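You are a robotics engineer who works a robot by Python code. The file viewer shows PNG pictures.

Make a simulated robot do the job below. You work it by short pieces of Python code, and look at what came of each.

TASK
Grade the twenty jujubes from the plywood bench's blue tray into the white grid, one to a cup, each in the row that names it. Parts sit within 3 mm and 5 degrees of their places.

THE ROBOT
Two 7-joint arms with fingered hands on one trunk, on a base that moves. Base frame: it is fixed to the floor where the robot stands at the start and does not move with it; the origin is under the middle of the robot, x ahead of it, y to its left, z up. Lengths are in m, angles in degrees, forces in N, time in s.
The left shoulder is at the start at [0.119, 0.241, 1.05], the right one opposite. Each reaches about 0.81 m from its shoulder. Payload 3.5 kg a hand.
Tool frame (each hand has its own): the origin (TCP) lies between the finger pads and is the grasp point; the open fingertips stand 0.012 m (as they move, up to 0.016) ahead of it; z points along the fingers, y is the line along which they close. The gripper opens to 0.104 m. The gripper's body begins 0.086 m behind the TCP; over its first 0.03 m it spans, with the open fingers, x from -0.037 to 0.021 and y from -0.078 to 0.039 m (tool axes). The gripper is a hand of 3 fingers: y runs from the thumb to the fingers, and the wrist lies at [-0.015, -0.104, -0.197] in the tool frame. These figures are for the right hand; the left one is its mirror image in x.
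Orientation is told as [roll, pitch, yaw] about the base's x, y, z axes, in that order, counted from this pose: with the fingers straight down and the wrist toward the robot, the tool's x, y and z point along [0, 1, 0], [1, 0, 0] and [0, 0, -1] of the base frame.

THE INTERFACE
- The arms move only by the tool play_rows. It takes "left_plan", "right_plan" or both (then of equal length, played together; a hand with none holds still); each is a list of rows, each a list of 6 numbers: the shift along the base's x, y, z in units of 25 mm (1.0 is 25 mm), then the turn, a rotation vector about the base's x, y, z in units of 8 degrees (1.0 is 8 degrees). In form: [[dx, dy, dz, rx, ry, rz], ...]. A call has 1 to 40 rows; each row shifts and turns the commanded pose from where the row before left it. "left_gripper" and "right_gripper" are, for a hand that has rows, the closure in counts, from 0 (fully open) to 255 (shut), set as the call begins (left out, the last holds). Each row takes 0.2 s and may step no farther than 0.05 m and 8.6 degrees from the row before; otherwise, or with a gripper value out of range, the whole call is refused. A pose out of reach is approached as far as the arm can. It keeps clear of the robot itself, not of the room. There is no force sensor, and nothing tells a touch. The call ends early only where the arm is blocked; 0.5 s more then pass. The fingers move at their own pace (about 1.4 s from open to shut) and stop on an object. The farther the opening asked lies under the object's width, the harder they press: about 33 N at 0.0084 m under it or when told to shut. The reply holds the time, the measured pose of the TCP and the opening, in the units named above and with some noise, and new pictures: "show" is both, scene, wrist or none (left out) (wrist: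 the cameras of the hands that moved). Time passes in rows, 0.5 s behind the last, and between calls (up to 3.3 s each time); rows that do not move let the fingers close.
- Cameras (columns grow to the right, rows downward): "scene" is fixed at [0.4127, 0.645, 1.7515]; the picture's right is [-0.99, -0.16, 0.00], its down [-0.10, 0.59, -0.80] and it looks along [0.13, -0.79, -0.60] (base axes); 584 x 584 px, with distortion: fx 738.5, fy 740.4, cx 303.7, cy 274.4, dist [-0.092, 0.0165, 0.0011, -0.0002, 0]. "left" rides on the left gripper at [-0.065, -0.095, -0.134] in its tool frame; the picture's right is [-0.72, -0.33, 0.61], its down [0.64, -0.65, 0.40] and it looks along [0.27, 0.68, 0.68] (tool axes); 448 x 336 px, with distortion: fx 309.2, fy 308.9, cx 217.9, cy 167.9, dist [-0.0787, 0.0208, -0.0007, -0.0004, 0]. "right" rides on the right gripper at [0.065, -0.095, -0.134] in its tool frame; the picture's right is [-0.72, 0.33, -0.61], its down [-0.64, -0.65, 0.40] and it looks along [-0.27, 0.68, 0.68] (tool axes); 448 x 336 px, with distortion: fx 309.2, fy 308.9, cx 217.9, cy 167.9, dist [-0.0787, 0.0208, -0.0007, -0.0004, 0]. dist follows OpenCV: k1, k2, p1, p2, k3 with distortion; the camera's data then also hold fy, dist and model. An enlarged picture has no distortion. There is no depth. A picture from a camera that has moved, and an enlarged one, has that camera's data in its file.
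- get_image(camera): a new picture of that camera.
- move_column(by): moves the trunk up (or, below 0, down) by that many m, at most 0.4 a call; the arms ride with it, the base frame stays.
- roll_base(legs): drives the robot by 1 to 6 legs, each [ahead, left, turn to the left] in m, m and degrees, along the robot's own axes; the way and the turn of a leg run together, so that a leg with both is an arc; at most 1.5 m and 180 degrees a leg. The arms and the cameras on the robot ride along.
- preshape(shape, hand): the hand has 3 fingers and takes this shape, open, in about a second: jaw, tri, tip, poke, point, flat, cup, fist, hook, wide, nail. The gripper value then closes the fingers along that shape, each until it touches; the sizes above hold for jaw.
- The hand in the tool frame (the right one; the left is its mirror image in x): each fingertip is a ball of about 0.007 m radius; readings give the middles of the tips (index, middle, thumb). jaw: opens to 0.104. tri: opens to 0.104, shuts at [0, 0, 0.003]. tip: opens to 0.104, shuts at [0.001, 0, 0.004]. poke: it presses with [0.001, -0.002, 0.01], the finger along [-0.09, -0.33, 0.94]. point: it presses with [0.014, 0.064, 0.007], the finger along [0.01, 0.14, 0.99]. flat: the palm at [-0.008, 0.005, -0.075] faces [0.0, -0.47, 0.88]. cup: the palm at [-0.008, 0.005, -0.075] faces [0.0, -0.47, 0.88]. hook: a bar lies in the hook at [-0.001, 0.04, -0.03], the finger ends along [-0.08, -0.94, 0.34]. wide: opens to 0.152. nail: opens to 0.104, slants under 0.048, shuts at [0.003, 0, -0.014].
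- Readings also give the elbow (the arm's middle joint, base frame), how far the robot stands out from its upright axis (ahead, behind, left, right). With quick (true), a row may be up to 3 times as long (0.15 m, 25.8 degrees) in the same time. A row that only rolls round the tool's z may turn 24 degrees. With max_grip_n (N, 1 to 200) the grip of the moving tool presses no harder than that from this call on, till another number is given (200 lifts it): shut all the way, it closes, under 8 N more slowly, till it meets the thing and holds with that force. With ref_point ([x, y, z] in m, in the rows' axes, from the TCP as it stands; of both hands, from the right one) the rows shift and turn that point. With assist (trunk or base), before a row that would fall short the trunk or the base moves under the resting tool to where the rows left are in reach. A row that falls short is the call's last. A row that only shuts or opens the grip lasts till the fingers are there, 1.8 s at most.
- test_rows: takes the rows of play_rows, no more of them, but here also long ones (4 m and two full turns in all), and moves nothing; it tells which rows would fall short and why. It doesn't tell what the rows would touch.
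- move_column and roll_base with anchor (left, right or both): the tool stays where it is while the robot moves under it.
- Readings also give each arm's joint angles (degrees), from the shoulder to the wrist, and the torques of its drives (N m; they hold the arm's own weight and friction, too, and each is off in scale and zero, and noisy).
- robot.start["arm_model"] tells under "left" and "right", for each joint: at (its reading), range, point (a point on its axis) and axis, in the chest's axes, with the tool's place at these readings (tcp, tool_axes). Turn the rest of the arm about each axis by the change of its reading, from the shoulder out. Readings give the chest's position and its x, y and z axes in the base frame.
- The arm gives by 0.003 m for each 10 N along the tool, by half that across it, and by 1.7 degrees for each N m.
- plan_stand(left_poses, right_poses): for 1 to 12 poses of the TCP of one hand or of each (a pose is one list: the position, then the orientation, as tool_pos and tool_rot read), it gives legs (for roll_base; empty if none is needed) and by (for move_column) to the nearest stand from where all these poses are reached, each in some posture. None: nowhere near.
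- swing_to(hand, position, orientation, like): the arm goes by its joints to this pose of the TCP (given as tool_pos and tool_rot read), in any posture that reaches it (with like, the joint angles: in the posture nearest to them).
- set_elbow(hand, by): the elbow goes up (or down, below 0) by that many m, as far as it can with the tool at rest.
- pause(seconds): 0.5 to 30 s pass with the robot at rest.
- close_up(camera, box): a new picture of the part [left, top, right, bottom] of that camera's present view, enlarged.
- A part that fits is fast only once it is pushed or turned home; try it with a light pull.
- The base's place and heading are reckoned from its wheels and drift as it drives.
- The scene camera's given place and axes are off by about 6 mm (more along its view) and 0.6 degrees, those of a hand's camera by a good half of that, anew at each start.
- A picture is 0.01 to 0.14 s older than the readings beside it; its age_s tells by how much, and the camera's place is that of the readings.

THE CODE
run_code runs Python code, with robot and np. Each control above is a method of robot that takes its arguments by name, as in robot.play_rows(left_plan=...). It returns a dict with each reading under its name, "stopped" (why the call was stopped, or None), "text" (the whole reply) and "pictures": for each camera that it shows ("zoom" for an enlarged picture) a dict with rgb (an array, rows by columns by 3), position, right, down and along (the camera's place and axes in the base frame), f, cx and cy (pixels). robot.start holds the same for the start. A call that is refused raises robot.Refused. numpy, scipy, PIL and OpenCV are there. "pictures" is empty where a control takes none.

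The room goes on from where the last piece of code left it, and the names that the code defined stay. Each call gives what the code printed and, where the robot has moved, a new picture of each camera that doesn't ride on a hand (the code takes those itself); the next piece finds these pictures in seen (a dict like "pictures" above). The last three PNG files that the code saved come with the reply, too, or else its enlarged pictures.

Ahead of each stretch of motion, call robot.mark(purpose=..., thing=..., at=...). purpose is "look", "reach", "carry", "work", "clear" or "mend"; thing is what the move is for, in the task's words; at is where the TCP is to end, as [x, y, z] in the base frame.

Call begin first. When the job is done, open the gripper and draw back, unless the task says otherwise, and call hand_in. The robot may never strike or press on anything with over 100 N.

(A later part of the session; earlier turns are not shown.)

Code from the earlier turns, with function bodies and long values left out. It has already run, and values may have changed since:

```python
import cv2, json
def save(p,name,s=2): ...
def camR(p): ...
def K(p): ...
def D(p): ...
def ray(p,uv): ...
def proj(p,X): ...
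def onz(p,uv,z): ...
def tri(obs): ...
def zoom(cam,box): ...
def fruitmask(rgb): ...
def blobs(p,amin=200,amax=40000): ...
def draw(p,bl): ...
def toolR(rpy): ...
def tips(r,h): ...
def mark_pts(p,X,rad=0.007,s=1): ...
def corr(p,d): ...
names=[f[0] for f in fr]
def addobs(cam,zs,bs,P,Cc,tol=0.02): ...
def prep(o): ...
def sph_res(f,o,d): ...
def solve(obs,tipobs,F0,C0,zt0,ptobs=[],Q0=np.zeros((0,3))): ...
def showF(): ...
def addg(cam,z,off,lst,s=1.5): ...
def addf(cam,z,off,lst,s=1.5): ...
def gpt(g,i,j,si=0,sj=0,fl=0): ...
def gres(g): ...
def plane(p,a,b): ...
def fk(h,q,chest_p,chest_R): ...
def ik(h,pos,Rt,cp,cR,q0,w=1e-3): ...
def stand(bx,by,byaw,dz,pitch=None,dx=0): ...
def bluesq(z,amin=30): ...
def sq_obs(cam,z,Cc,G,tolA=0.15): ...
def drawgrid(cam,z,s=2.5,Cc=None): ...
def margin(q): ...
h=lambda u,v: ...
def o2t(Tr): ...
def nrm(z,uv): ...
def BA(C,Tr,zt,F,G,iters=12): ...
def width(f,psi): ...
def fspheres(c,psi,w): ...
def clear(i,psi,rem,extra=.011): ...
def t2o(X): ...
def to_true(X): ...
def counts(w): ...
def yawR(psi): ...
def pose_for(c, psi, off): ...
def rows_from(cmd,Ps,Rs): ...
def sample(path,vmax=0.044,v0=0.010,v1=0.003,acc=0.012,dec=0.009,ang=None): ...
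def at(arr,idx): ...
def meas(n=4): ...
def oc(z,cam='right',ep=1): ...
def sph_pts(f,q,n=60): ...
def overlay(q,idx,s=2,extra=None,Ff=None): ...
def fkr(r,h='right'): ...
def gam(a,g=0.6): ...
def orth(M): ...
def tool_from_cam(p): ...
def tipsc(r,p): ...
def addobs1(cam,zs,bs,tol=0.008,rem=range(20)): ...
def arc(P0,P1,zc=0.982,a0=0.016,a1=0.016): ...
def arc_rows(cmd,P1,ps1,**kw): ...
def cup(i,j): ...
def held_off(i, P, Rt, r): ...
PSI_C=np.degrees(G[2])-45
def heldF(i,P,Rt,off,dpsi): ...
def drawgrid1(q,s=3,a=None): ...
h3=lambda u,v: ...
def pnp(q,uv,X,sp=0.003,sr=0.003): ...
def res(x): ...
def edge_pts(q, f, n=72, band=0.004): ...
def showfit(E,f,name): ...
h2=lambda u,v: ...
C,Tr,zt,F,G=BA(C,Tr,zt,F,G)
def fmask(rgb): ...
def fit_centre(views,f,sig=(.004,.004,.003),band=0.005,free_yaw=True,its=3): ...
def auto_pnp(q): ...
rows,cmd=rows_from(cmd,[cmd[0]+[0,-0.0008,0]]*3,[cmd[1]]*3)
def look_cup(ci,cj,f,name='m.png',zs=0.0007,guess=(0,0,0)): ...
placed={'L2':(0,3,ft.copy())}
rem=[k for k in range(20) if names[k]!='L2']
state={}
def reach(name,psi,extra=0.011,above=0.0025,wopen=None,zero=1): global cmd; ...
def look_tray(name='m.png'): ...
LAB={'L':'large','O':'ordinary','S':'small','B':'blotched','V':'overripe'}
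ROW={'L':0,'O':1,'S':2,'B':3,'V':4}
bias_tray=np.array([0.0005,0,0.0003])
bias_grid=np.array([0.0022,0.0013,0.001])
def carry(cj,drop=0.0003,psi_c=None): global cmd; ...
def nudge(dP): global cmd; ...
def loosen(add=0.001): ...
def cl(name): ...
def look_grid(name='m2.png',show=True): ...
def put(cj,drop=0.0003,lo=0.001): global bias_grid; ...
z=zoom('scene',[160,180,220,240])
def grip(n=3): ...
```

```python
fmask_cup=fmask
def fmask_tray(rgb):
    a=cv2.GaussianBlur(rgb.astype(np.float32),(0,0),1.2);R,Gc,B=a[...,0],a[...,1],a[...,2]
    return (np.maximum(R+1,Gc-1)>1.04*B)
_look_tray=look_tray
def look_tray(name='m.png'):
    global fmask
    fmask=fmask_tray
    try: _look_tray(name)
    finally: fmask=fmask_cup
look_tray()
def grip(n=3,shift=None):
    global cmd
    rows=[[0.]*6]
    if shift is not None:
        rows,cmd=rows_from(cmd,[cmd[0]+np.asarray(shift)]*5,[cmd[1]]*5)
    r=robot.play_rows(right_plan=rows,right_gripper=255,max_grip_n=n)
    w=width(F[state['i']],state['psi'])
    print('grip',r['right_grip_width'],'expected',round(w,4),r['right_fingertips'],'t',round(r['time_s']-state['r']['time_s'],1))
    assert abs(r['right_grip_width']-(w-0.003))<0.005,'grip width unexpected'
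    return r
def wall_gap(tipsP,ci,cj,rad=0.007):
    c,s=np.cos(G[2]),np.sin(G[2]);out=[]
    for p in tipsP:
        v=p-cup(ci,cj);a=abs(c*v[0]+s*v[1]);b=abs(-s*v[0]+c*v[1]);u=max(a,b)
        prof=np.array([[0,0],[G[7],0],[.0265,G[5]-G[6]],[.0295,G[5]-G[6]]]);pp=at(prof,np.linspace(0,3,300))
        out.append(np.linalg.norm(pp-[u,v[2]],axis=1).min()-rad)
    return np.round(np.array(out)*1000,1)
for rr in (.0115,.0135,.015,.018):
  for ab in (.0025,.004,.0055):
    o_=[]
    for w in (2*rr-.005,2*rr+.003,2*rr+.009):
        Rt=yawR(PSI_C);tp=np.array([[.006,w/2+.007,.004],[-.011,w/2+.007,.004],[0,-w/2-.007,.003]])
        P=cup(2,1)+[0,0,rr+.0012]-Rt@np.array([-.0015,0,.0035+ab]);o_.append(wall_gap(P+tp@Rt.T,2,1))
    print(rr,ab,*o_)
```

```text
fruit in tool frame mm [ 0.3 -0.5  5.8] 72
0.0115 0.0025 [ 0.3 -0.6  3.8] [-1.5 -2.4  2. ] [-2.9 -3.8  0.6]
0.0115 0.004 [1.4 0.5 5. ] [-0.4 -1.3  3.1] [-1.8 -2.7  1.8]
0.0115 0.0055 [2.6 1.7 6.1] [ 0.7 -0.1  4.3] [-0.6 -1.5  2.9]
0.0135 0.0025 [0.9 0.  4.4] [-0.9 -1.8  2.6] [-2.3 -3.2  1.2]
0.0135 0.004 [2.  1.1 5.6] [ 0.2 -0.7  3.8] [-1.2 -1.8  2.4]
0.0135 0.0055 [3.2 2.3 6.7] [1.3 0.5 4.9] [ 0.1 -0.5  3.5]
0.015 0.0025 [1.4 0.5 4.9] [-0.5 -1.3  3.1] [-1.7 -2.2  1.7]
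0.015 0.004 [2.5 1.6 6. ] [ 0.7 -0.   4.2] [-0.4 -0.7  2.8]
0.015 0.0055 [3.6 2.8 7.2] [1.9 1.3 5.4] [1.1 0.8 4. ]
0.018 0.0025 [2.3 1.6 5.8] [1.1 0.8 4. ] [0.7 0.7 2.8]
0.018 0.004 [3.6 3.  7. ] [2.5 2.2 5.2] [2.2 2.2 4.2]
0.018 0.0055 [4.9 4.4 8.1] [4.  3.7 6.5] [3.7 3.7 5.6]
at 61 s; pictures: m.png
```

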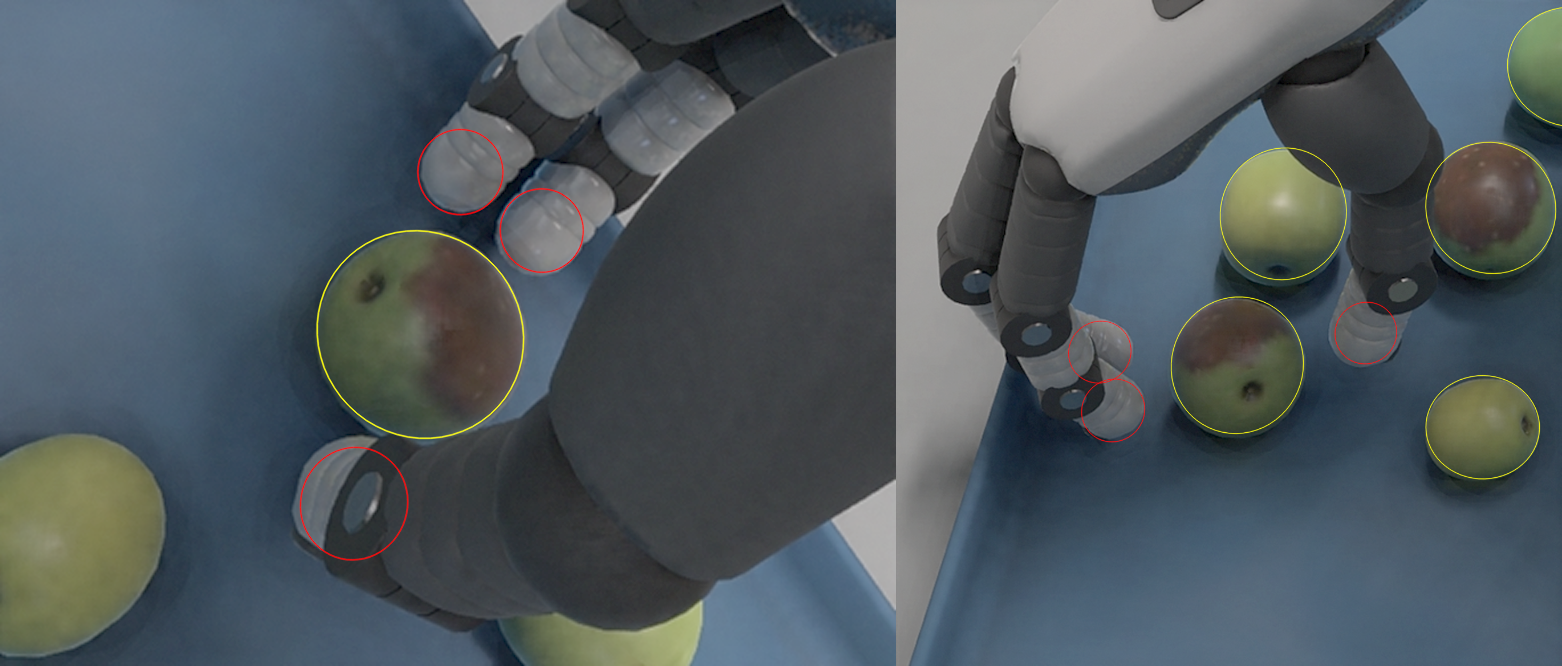

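```python
def carry(cj,drop=0.0003,psi_c=None):
    global cmd
    i=state['i'];n=names[i];ci=ROW[n[0]];psi_c=PSI_C if psi_c is None else psi_c
    off=cmd[1].T@(t2o(F[i,:3])-(cmd[0]-bias_tray));off[0]=0.2*off[0]+0.8*state.get('seen',off)[0];off[1]=0
    Pp,ps=pose_for(cup(ci,cj)+[0,0,F[i,5]+drop],psi_c,off)
    rows,c,Ps=arc_rows(cmd,Pp+bias_grid,ps,a0=0.016,a1=0.018)
    tx=robot.test_rows(right_plan=rows)['text'];assert 'every row is in reach' in tx,tx
    robot.mark(purpose='carry',thing=LAB[n[0]]+' jujube to the '+LAB[n[0]].upper()+' row',at=[float(x) for x in Pp])
    r=robot.play_rows(right_plan=rows,show='wrist');cmd=c
    f=F[i].copy();f[3]+=np.radians(psi_c-state['psi'])
    state.update(r=r,cup=(ci,cj),f=f,off=off)
    if i in rem: rem.remove(i)
    Pc=tool_from_cam(r['pictures']['right'])[0]
    print('carry',n,(ci,cj),'rows',len(rows),r['stopped'],'grip',r['right_grip_width'],'read-cmd',np.round((np.array(r['right_tool_pos'])-c[0])*1000,1),np.round((Pc-c[0])*1000,1),r['right_tool_rot'],r['right_joint angles'])
    return r
sh=np.array([0.0015,0,-0.002]);state['seen']=state['seen']-sh
grip(2,cmd[1]@sh);print(bias_grid)
carry(3);o=look_cup(*state['cup'],state['f'],zs=0.002,name='m3.png',guess=(0,0,.0012))
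```

```text
grip 0.0249 expected 0.0298 [[0.0064, 0.0178, 0.0034], [-0.0113, 0.0186, 0.0039], [-0.0006, -0.0232, 0.0026]] t 1.5
[-0.0003  0.001   0.001 ]
carry B3 (3, 3) rows 19 None grip 0.0264 read-cmd [-1.2 -0.9  1.6] [-1.2 -0.8  1. ] [-0.1, 0.0, -39.0] [55.5, 95.9, -75.6, 101.7, 46.7, -52.1, 83.9]
offset mm [-3.5  3.8  3.2] pnp [ 0.2  0.7 -0.9] 39 0.5 [51, 51]
at 67 s; pictures: scene, m3.png
```

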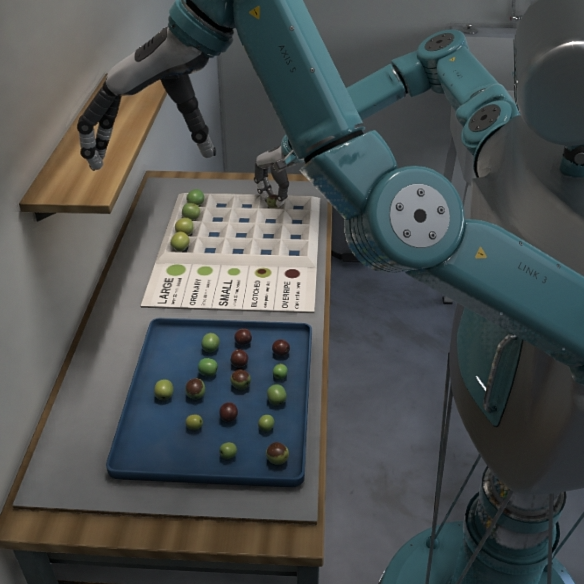

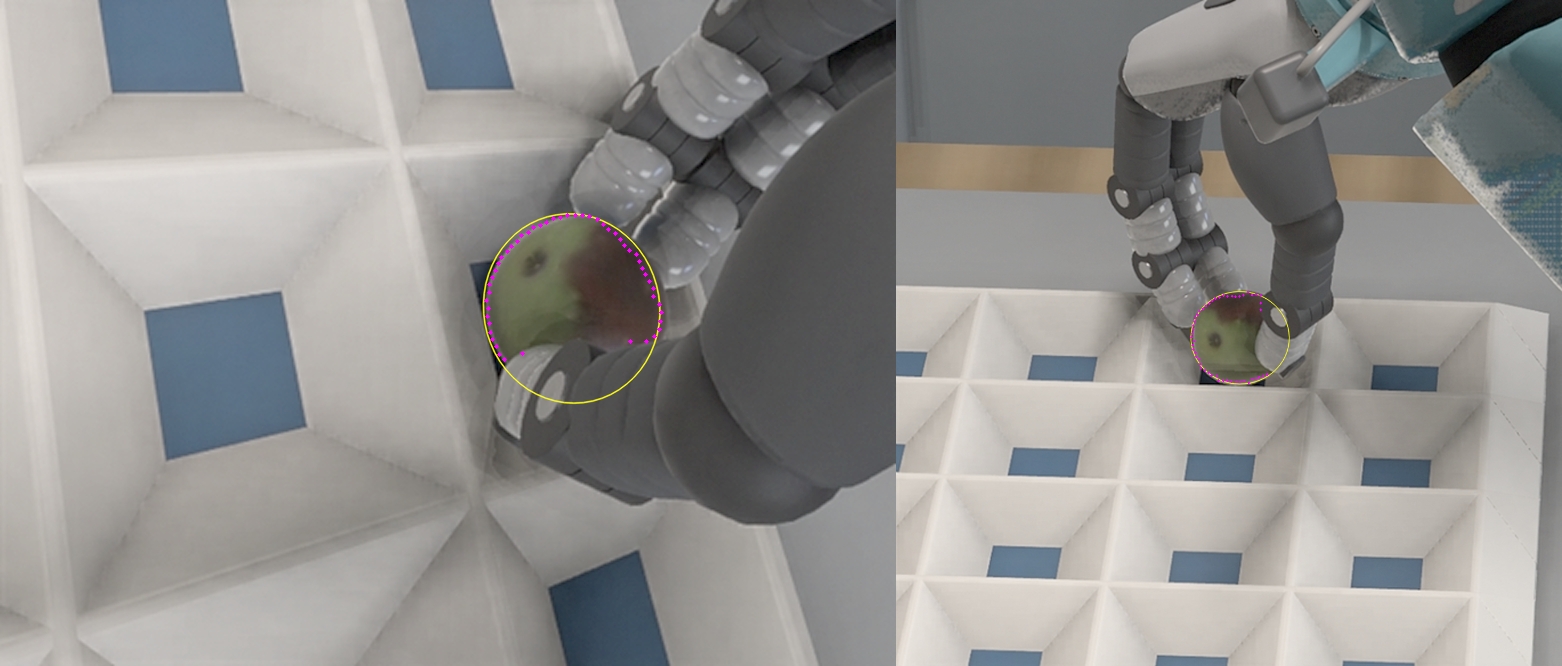

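```python
def setdown(o,zt_=0.0016):
    global cmd
    dP=np.array([-o[0],-o[1],zt_-o[2]])
    rows,cmd=rows_from(cmd,[cmd[0]+dP*[.85,.85,.6],cmd[0]+dP],[cmd[1]]*2);return robot.play_rows(right_plan=rows)
def lc(name=None,g=(0,0,.0012)): return look_cup(*state['cup'],state['f'],zs=0.002,name=name,guess=g)
setdown(o);o=lc('m.png')
assert np.hypot(*o[:2])<0.002
loosen(0.003);o=lc('m2.png')
r=robot.pause(seconds=1.0);o=lc('m3.png')
```

```text
offset mm [-0.6  1.   1.5] pnp [-1.6  1.4 -1.1] 39 0.51 [51, 51]
loosen 0.0328 0.0309 [[0.0062, 0.0206, 0.0026], [-0.0114, 0.0189, 0.0029], [0.0009, -0.0242, 0.004]]
offset mm [-0.4  0.7  2.2] pnp [-0.1 -0.2 -0.1] 39 0.49 [54, 54]
offset mm [0.4 0.  2. ] pnp [-0.1 -0.4 -0.1] 39 0.49 [53, 55]
at 70 s; pictures: scene, m.png, m2.png, m3.png
```

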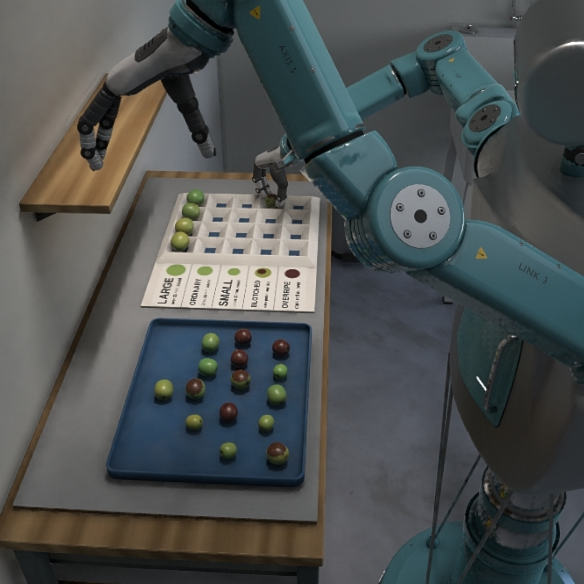

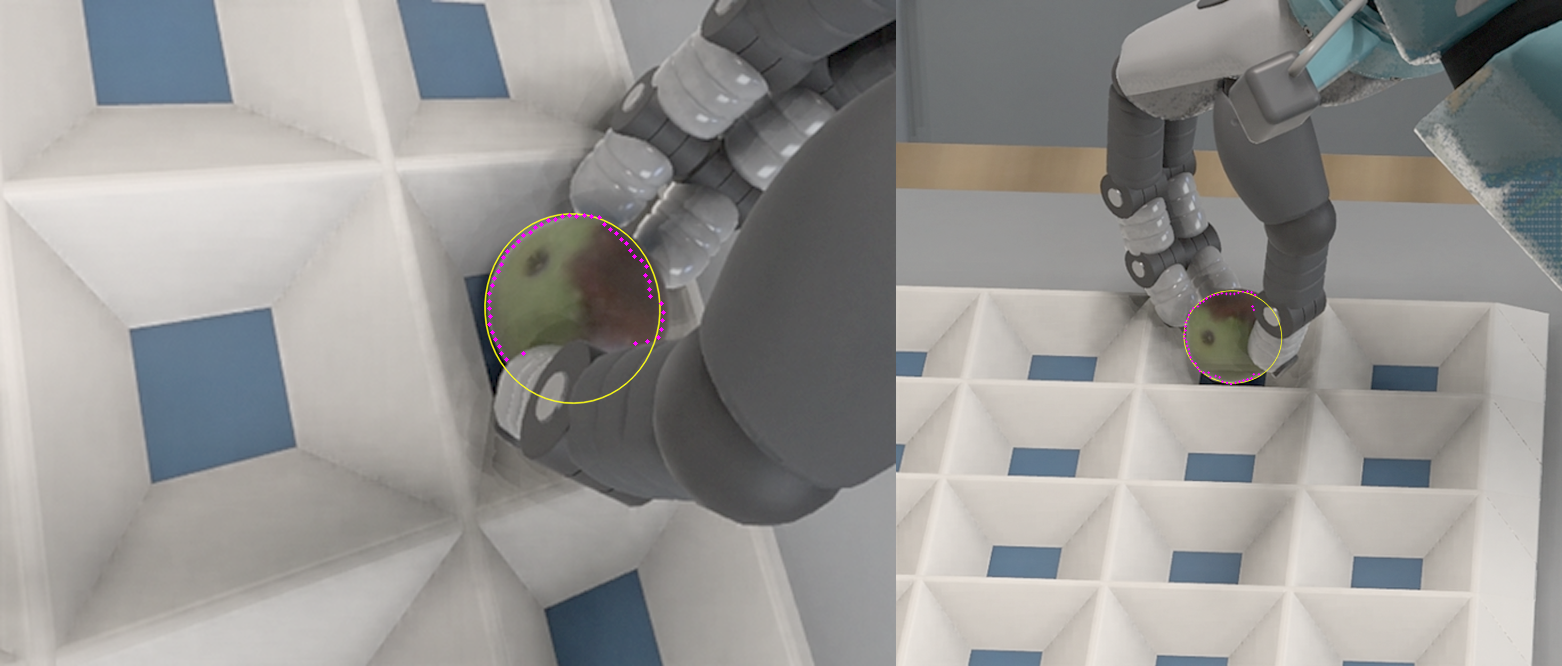

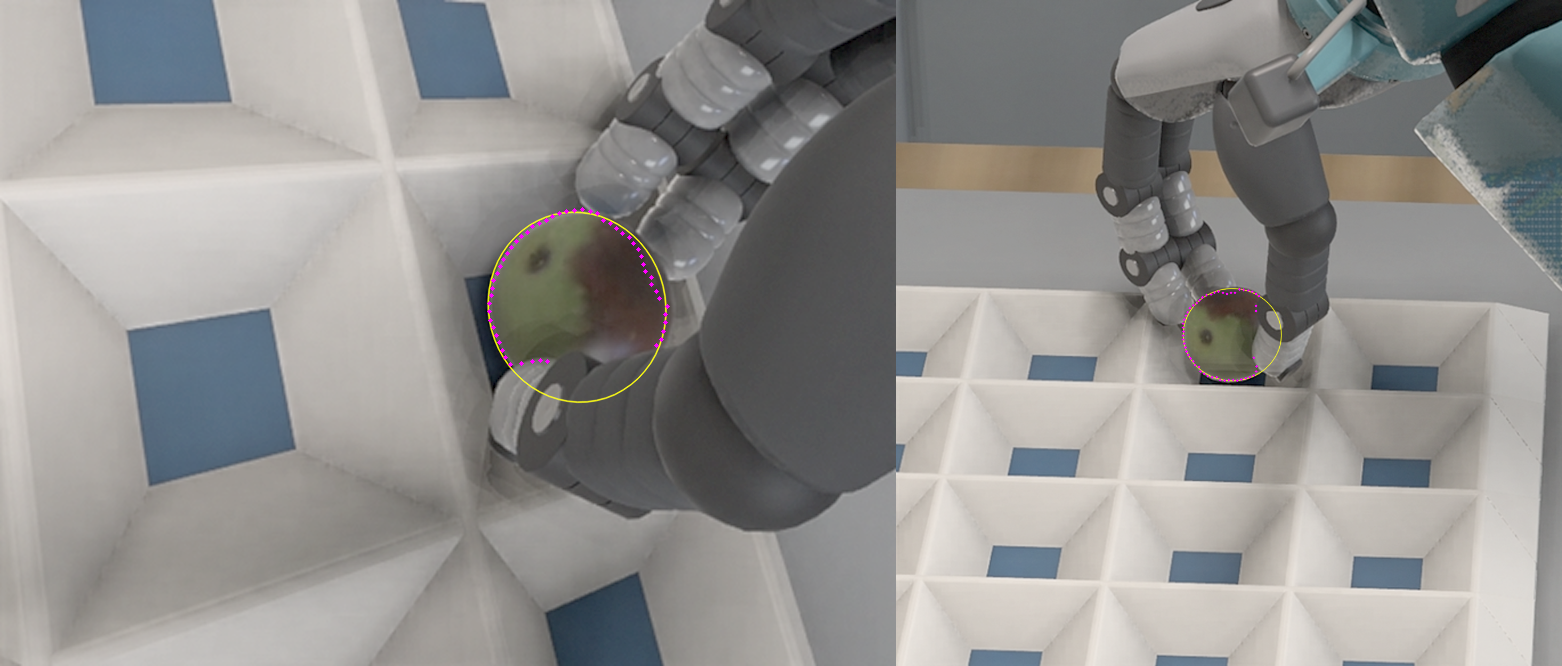

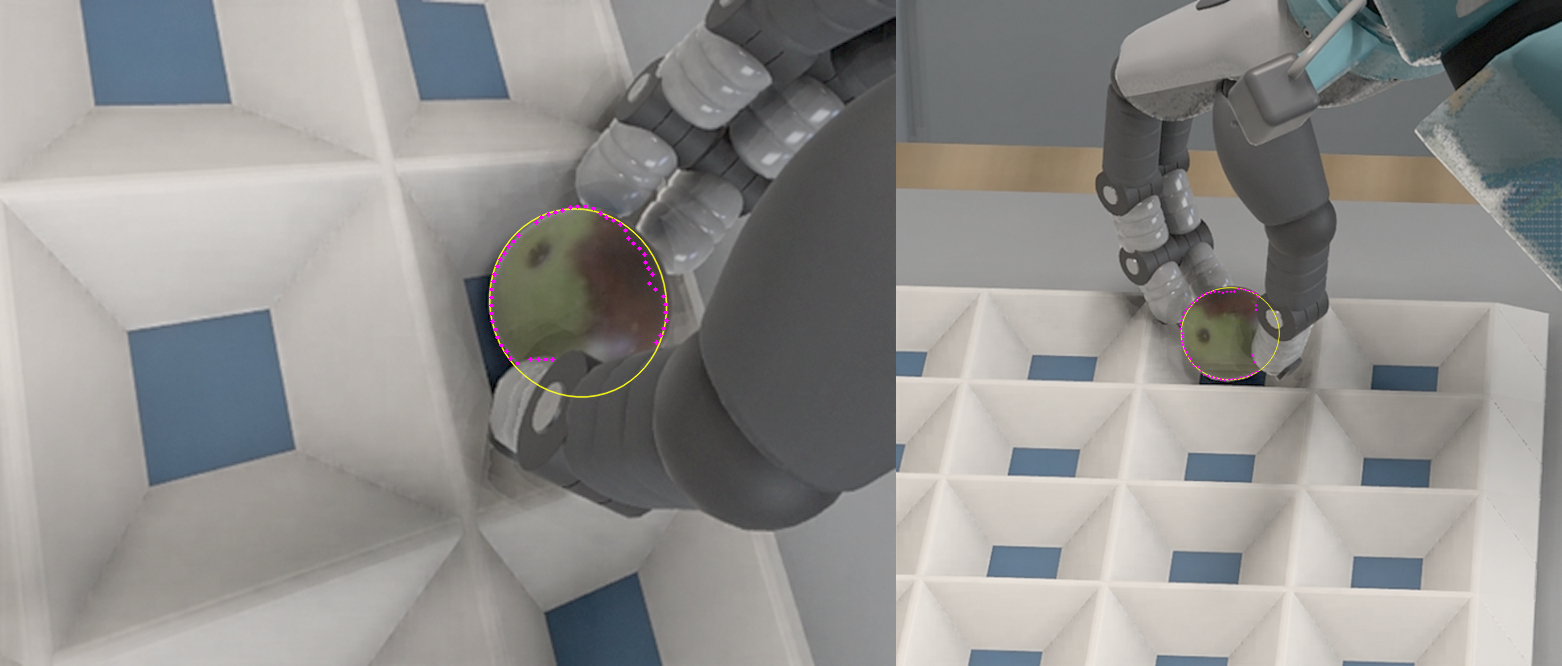

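```python
ZR=0.0019
o=lc('m3.png',(0,0,.002))
g_=look_grid(show=False)
```

```text
offset mm [ 0.6 -0.1  1.8] pnp [-0.1 -0.4 -0.2] 39 0.5 [55, 55]
L2 (0, 3) [-1.7  0.2] |1.7| 56; L1 (0, 2) [-0.8 -1.4] |1.6| 46; L3 (0, 1) [2.8 2. ] |3.5| 45; L4 (0, 0) [ 3. -1.] |3.2| 57; B3 (3, 3) [ 0.7 -0.2] |0.8| 64;
at 70 s; pictures: m3.png
```

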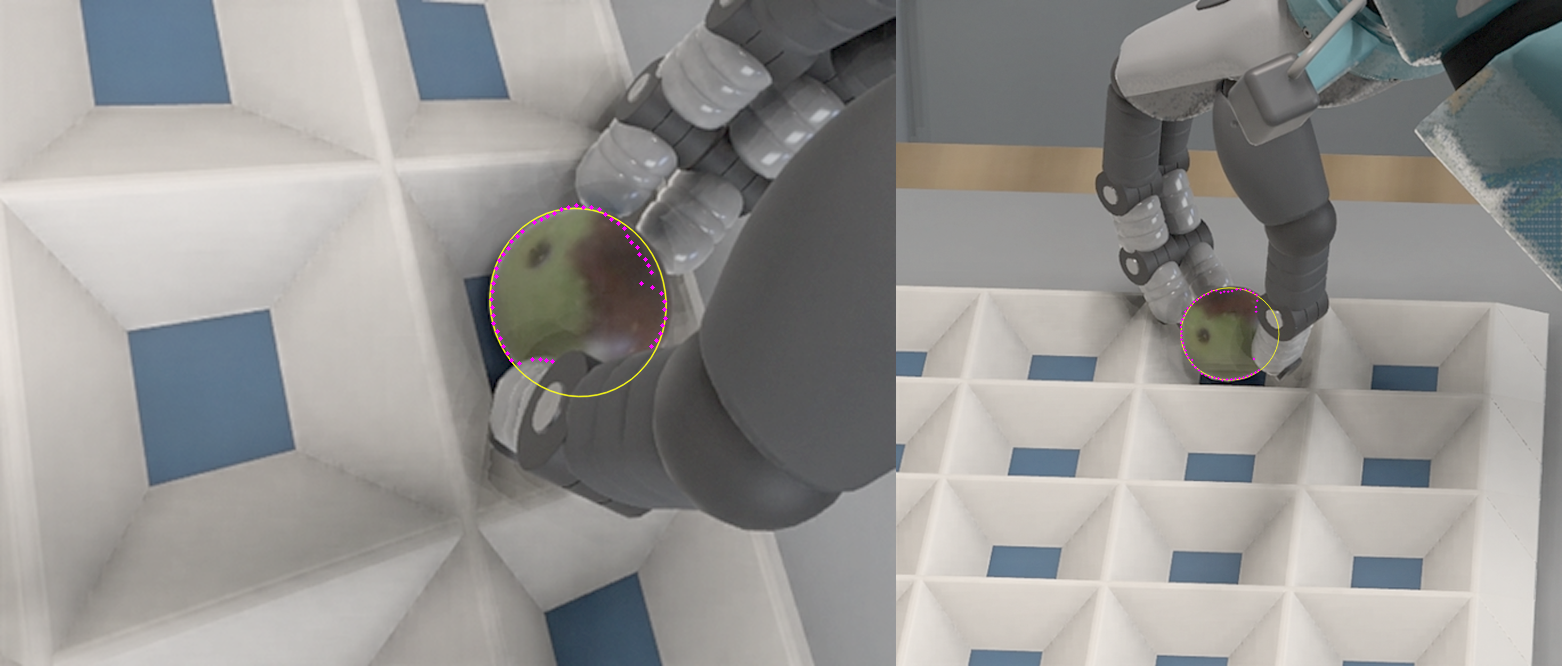

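```python
bias_tray=np.array([0.0003,0.0008,0.0003])
r=reach('B4',35,extra=0.010,above=0.0045,zero=0);look_tray();g_=look_grid()
```

```text
reach B4 rows 21 clear 24 None open 0.0402 read-cmd [-0.  -2.2  0.8] [ 1.  -1.6 -0.1] [0.0, -0.3, 34.8] [68.6, 10.4, -85.1, 105.3, 28.3, -84.9, 72.3]
fruit in tool frame mm [-1.2 -2.7  8.1] 72
L2 (0, 3) [-1.7  0.1] |1.7| 56; L1 (0, 2) [-0.8 -1.6] |1.7| 46; L3 (0, 1) [2.8 2.1] |3.5| 46; L4 (0, 0) [ 3.1 -1.3] |3.3| 57; B3 (3, 3) [ 0.3 -0.5] |0.6| 67;
at 74 s; pictures: scene, m.png, m2.png
```

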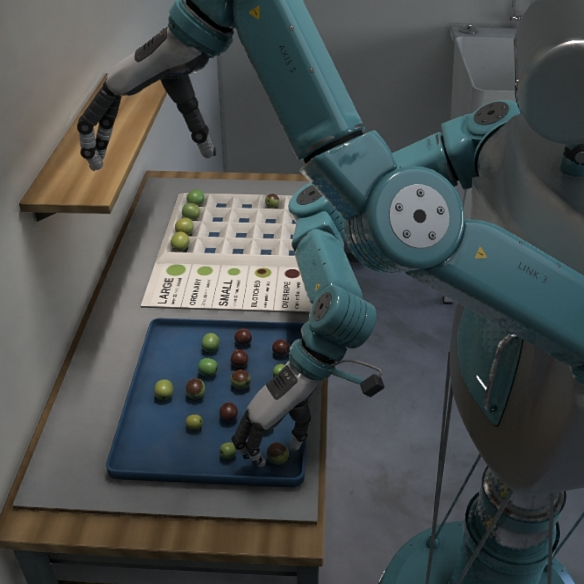

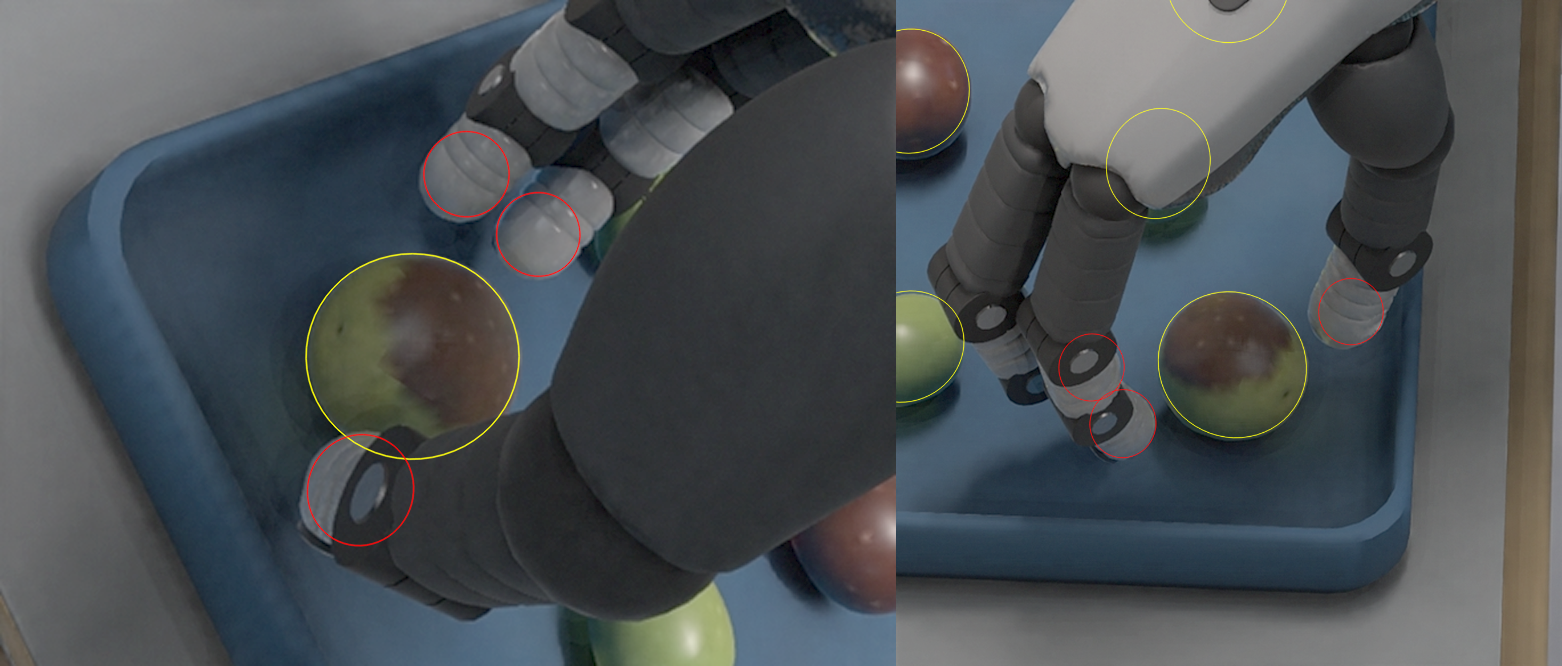

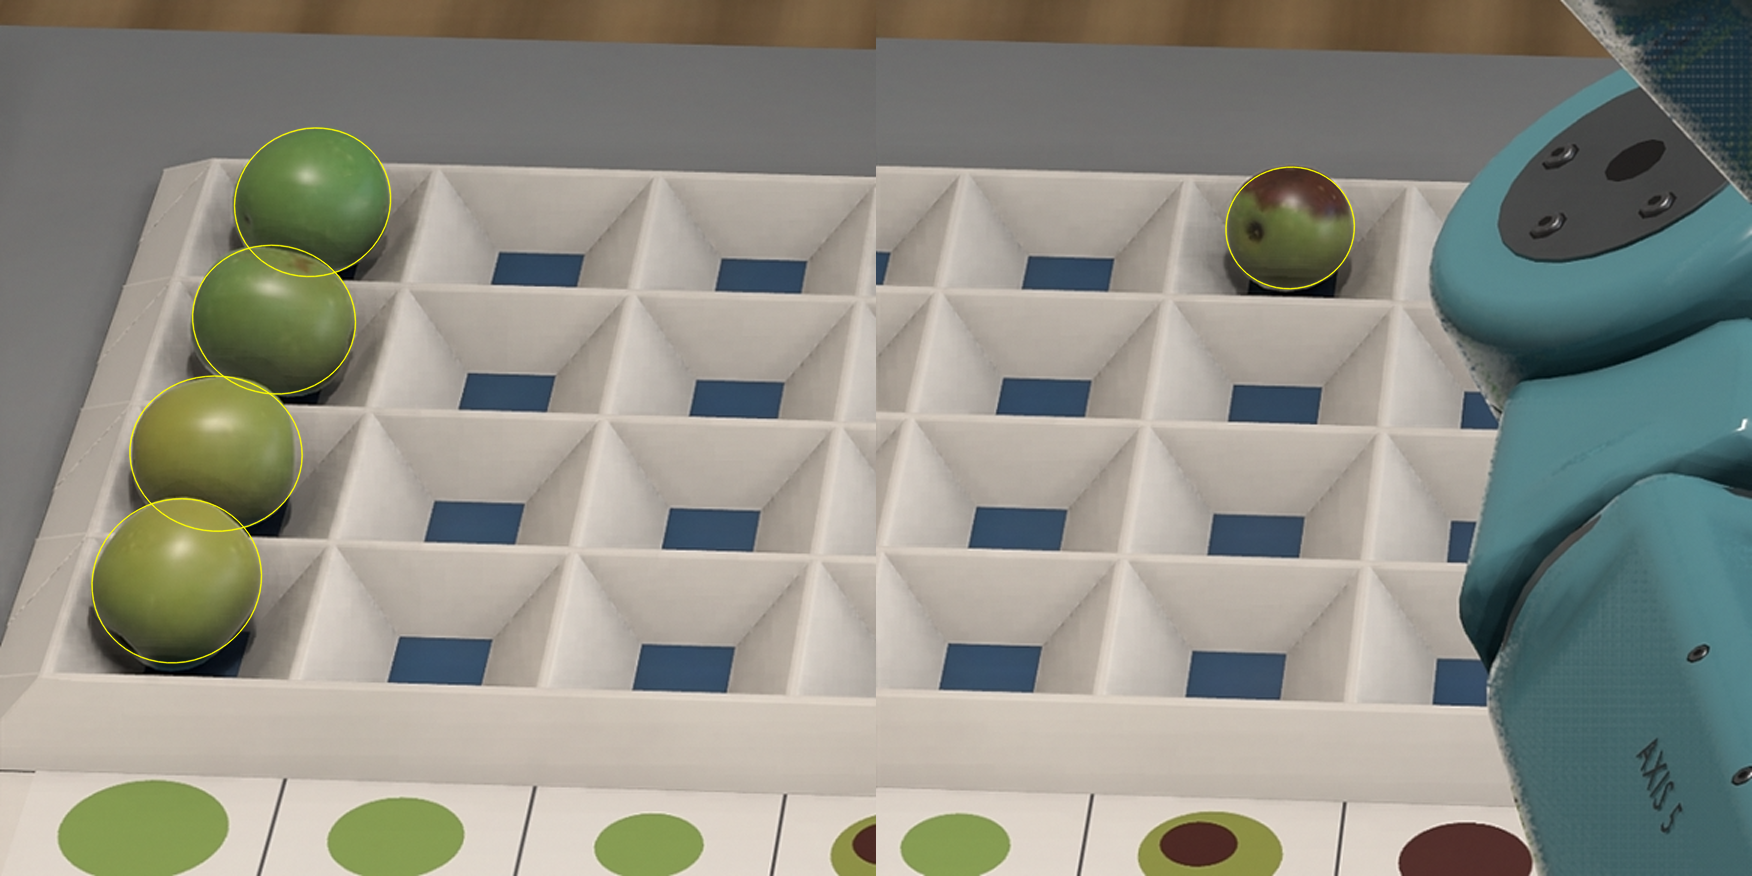

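```python
bias_grid=np.array([0.0013,-0.0010,0.0005])
HOV=0.005
def carry(cj,rg,psi_c=None):
    global cmd
    i=state['i'];n=names[i];ci=ROW[n[0]];psi_c=PSI_C if psi_c is None else psi_c
    off=cmd[1].T@(t2o(F[i,:3])-(cmd[0]-bias_tray));off[0]=0.2*off[0]+0.8*state.get('seen',off)[0]
    ft_=np.array(rg['right_fingertips']);R_=F[i,5]+.007
    off[1]=0.5*(ft_[:2,1].mean()-np.sqrt(R_**2-.0085**2)+ft_[2,1]+R_)
    Pp,ps=pose_for(cup(ci,cj)+[0,0,F[i,5]+ZR],psi_c,off)
    rows,c,Ps=arc_rows(cmd,Pp+bias_grid+[0,0,HOV],ps,a0=0.016,a1=0.014)
    tx=robot.test_rows(right_plan=rows)['text'];assert 'every row is in reach' in tx,tx
    robot.mark(purpose='carry',thing=LAB[n[0]]+' jujube to the '+LAB[n[0]].upper()+' row',at=[float(x) for x in Pp])
    r=robot.play_rows(right_plan=rows,show='wrist');cmd=c
    f=F[i].copy();f[3]+=np.radians(psi_c-state['psi'])
    state.update(r=r,cup=(ci,cj),f=f,off=off)
    if i in rem: rem.remove(i)
    print('carry',n,(ci,cj),'rows',len(rows),r['stopped'],'grip',r['right_grip_width'],'off',np.round(off*1000,1),'read-cmd',np.round((np.array(r['right_tool_pos'])-c[0])*1000,1),r['right_joint angles'])
    return r
def setdown(o,zt_=0.0019):
    global cmd
    dP=np.array([-o[0],-o[1],zt_-o[2]])
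    rows,cmd=rows_from(cmd,[cmd[0]+dP*[1,1,.65],cmd[0]+dP],[cmd[1]]*2);return robot.play_rows(right_plan=rows)
def loosen(add=0.003,wait=5):
    w=width(F[state['i']],state['psi'])+add
    robot.mark(purpose='clear',thing=LAB[state['name'][0]]+' jujube',at=[float(x) for x in cmd[0]])
    r=robot.play_rows(right_plan=[[0.]*6]*(1+wait),right_gripper=counts(w))
    placed[state['name']]=state['cup']+(state['f'],)
    print('loosen',round(w,4),r['right_grip_width'],r['right_fingertips']);return r
def put(cj,lo=0.003,pic='m3.png'):
    global bias_grid
    rg=grip(2);r=carry(cj,rg)
    assert r['stopped'] is None and r['right_grip_width']>2*state['f'][5]-0.009,'lost?'
    o=lc(pic,(0,0,ZR+HOV))
    assert np.hypot(*o[:2])<0.005 and abs(o[2]-ZR-HOV)<0.003,'unexpected'
    bias_grid-=np.array([.6,.6,.4])*(o-[0,0,ZR+HOV])
    o[2]=0.7*o[2]+0.3*(ZR+HOV)
    setdown(o);o=lc(pic,(0,0,ZR))
    assert np.hypot(*o[:2])<0.002 and o[2]<0.0036,'off the middle'
    loosen(lo);o=lc(pic,(0,0,ZR))
    assert np.hypot(*o[:2])<0.0027,'rolled'
put(2);cl('B1');r=reach('B1',35,extra=0.010,above=0.0045,zero=0);look_tray();g_=look_grid(show=False)
```

```text
grip 0.0231 expected 0.0309 [[0.0054, 0.0171, 0.0038], [-0.0115, 0.0158, 0.004], [0.0005, -0.0248, 0.003]] t 1.1
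carry B4 (3, 2) rows 19 None grip 0.0229 off [-1.2 -3.3  8. ] read-cmd [-1.6 -1.3  1.1] [51.7, 93.6, -69.6, 109.6, 43.2, -60.9, 90.5]
offset mm [-1.6 -1.3  7.7] pnp [-0.1 -0.3 -0.7] 62 0.52 [48, 43]
offset mm [ 1.2 -0.1  2.2] pnp [ 0.4 -0.8 -0.3] 56 0.49 [49, 44]
loosen 0.0339 0.0318 [[0.0053, 0.0215, 0.0041], [-0.0111, 0.0227, 0.0029], [-0.001, -0.0261, 0.0038]]
offset mm [-0.8 -1.4  2.1] pnp [-0.6  1.5  1. ] 58 0.51 [50, 42]
B1 best 57 [(-30, 5), (-20, 8), (-10, 7), (0, 7), (10, 8), (20, 12), (30, 15), (40, 18), (50, 19), (60, 15), (70, 10), (80, 6)]
reach B1 rows 17 clear 17 None open 0.0402 read-cmd [ 1.3 -1.5  0.1] [-0.7 -2.1  0.3] [0.0, -0.1, 34.8] [66.0, 37.5, -77.5, 114.8, 35.0, -72.6, 58.1]
fruit in tool frame mm [-1.1 -0.7  8.5] 72
L2 (0, 3) [-1.7  0. ] |1.7| 56; L1 (0, 2) [-0.7 -1.8] |2.0| 46; L3 (0, 1) [2.8 1.9] |3.3| 45; L4 (0, 0) [ 3.1 -1.1] |3.3| 57; B3 (3, 3) [ 0.3 -0.9] |1.0| 57; B4 (3, 2) [-0. -3.] |3.0| 59;
at 86 s; pictures: scene, m3.png, m.png
```

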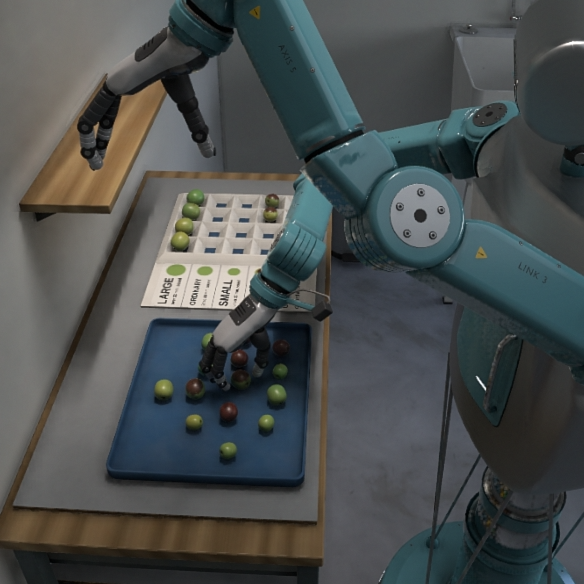

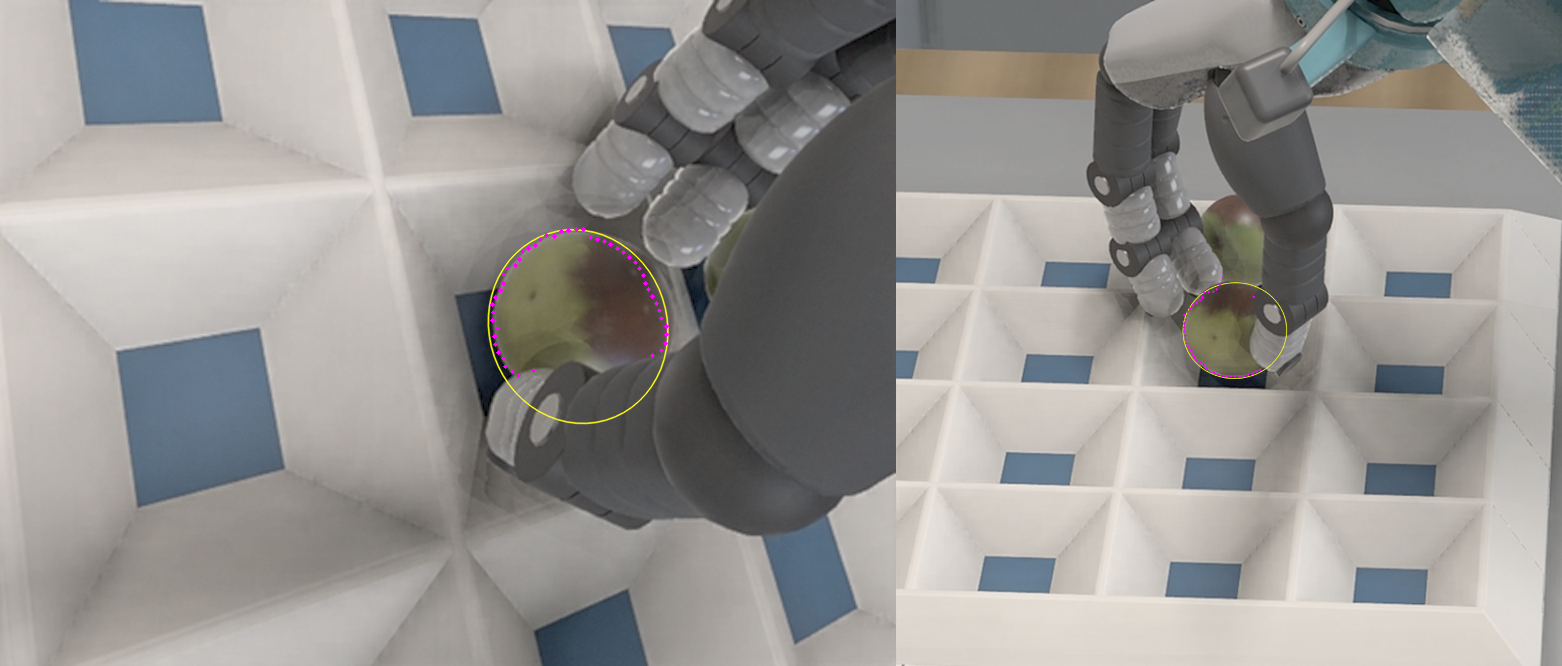

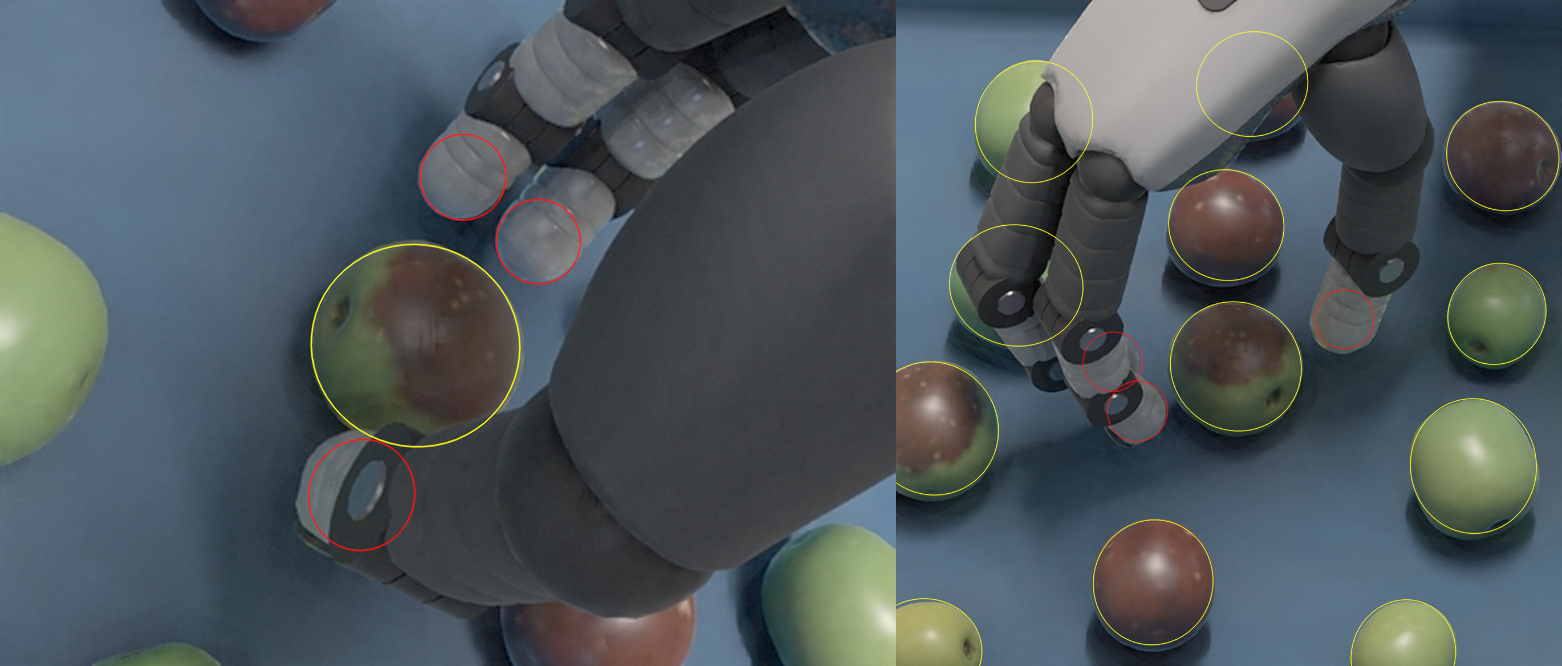

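```python
put(1)
for n in ('B2','O1','O2','O3','O4'): cl(n)
```

```text
grip 0.0241 expected 0.0303 [[0.0061, 0.0189, 0.0045], [-0.0104, 0.0184, 0.0042], [-0.0004, -0.021, 0.0024]] t 1.1
carry B1 (3, 1) rows 15 None grip 0.0241 off [-1.1 -0.3  8. ] read-cmd [1.1 0.1 0.5] [51.5, 87.8, -67.6, 116.5, 39.1, -71.9, 97.1]
offset mm [1.6 2.2 6.6] pnp [-0.8  1.1  0.9] 58 0.49 [47, 45]
offset mm [-0.4 -0.8  2.9] pnp [0.6 1.9 1. ] 57 0.48 [48, 43]
loosen 0.0333 0.0327 [[0.0059, 0.0235, 0.0042], [-0.0111, 0.0227, 0.004], [-0.0003, -0.0245, 0.0026]]
offset mm [ 1.5 -0.8  1.8] pnp [0.1 0.3 1. ] 56 0.48 [55, 50]
B2 best 45 [(-30, 4), (-20, 0), (-10, -2), (0, -2), (10, -1), (20, -2), (30, -2), (40, -1), (50, 1), (60, 5), (70, 2), (80, 0)]
O1 best 0 [(-30, 12), (-20, 12), (-10, 14), (0, 12), (10, 9), (20, 6), (30, 6), (40, 7), (50, 11), (60, 12), (70, 8), (80, 6)]
O2 best 81 [(-30, 12), (-20, 17), (-10, 18), (0, 13), (10, 9), (20, 5), (30, 3), (40, 4), (50, 2), (60, -1), (70, -1), (80, 0)]
O3 best 16 [(-30, 12), (-20, 7), (-10, 3), (0, 0), (10, -2), (20, -1), (30, 1), (40, 4), (50, 8), (60, 12), (70, 17), (80, 22)]
O4 best 17 [(-30, 14), (-20, 19), (-10, 24), (0, 29), (10, 29), (20, 24), (30, 20), (40, 15), (50, 12), (60, 9), (70, 8), (80, 8)]
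at 94 s; pictures: scene, m3.png
```

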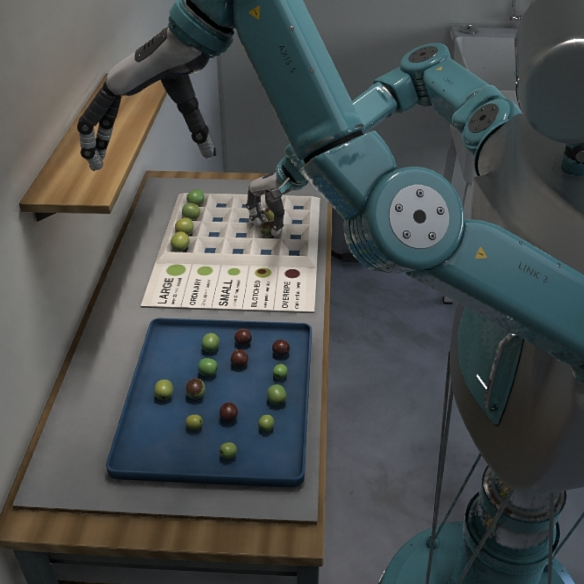

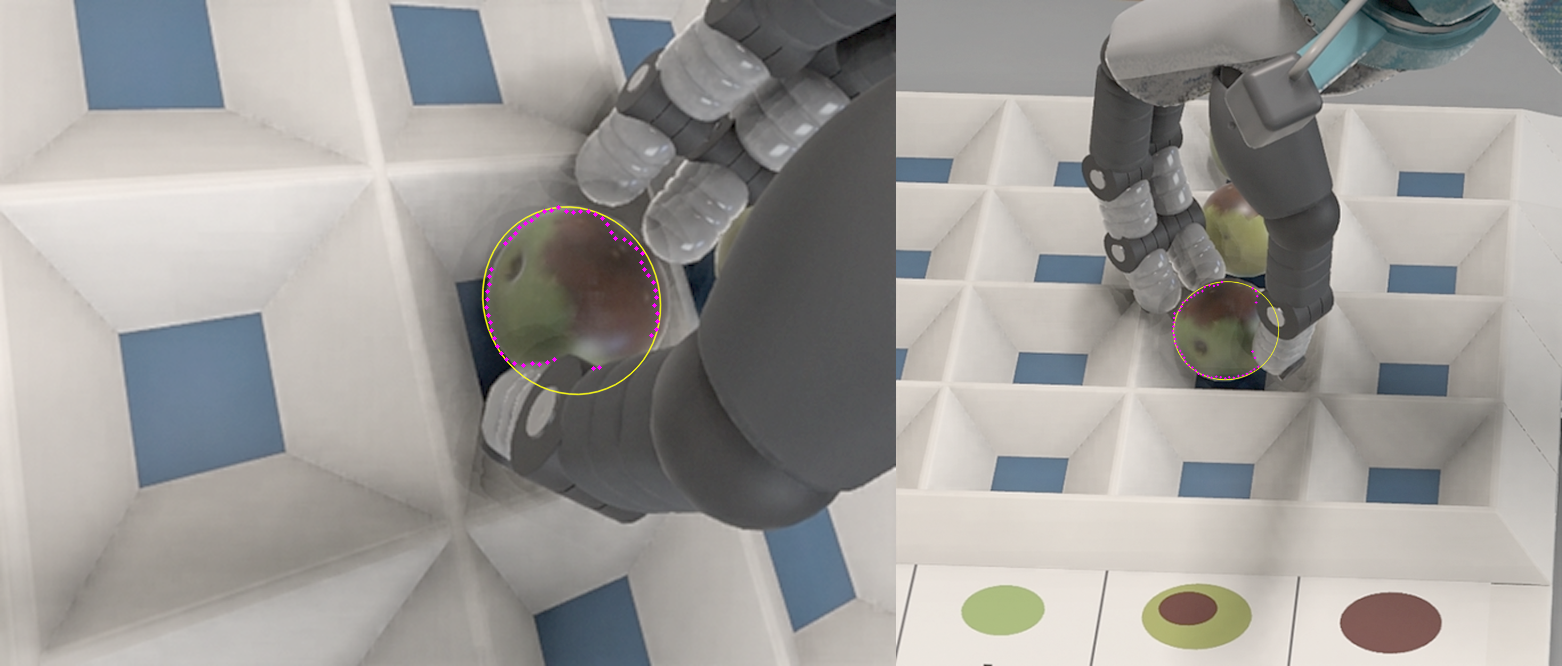

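```python
def fetch(n,psi,above=0.0042,extra=0.010,pic='m.png',grid=None):
    r=reach(n,psi,extra=extra,above=above,zero=0);look_tray(pic);g_=look_grid(grid or 'm2.png',show=grid is not None)
    s=state['seen'];assert r['stopped'] is None and abs(s[0]+.0015)<.003 and abs(s[1])<.0035,'not centred'
fetch('O4',12,grid='m2.png');put(3)
```

```text
reach O4 rows 16 clear 28 None open 0.0387 read-cmd [ 1.7 -1.3 -0.9] [ 1.2 -1.4 -0.1] [-0.2, 0.0, 11.8] [65.0, 24.4, -83.0, 119.7, 24.8, -99.4, 89.0]
fruit in tool frame mm [-2.5 -2.6  7.8] 69
L2 (0, 3) [-1.7 -0.2] |1.7| 56; L1 (0, 2) [-0.7 -1.6] |1.8| 46; L3 (0, 1) [2.7 1.8] |3.3| 45; L4 (0, 0) [ 3.1 -1.1] |3.3| 57; B3 (3, 3) [ 0.3 -1. ] |1.0| 58; B4 (3, 2) [-0.1 -3.2] |3.2| 49; B1 (3, 1) [ 1.9 -1.9] |2.7| 58; 
grip 0.0229 expected 0.0294 [[0.0069, 0.0185, 0.005], [-0.0112, 0.0193, 0.0043], [0.0002, -0.0196, 0.0032]] t 1.3
carry O4 (1, 3) rows 19 None grip 0.0233 off [-2.3  0.5  7.7] read-cmd [ 2.7 -0.3 -0.8] [62.1, 73.9, -67.2, 72.9, 49.9, -57.8, 65.4]
offset mm [ 1.3 -2.7  4.5] pnp [-0.8  0.7  0.7] 24 0.5 [48, 41]
offset mm [-1.4 -0.1  1.3] pnp [-2.  -0.2  0.3] 22 0.51 [48, 41]
loosen 0.0324 0.0302 [[0.0061, 0.0231, 0.0042], [-0.0115, 0.0227, 0.0039], [0.0002, -0.0237, 0.003]]
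offset mm [-1.9 -0.4  0.7] pnp [-1.6 -0.   0.5] 23 0.51 [57, 44]
at 106 s; pictures: scene, m.png, m2.png, m3.png
```

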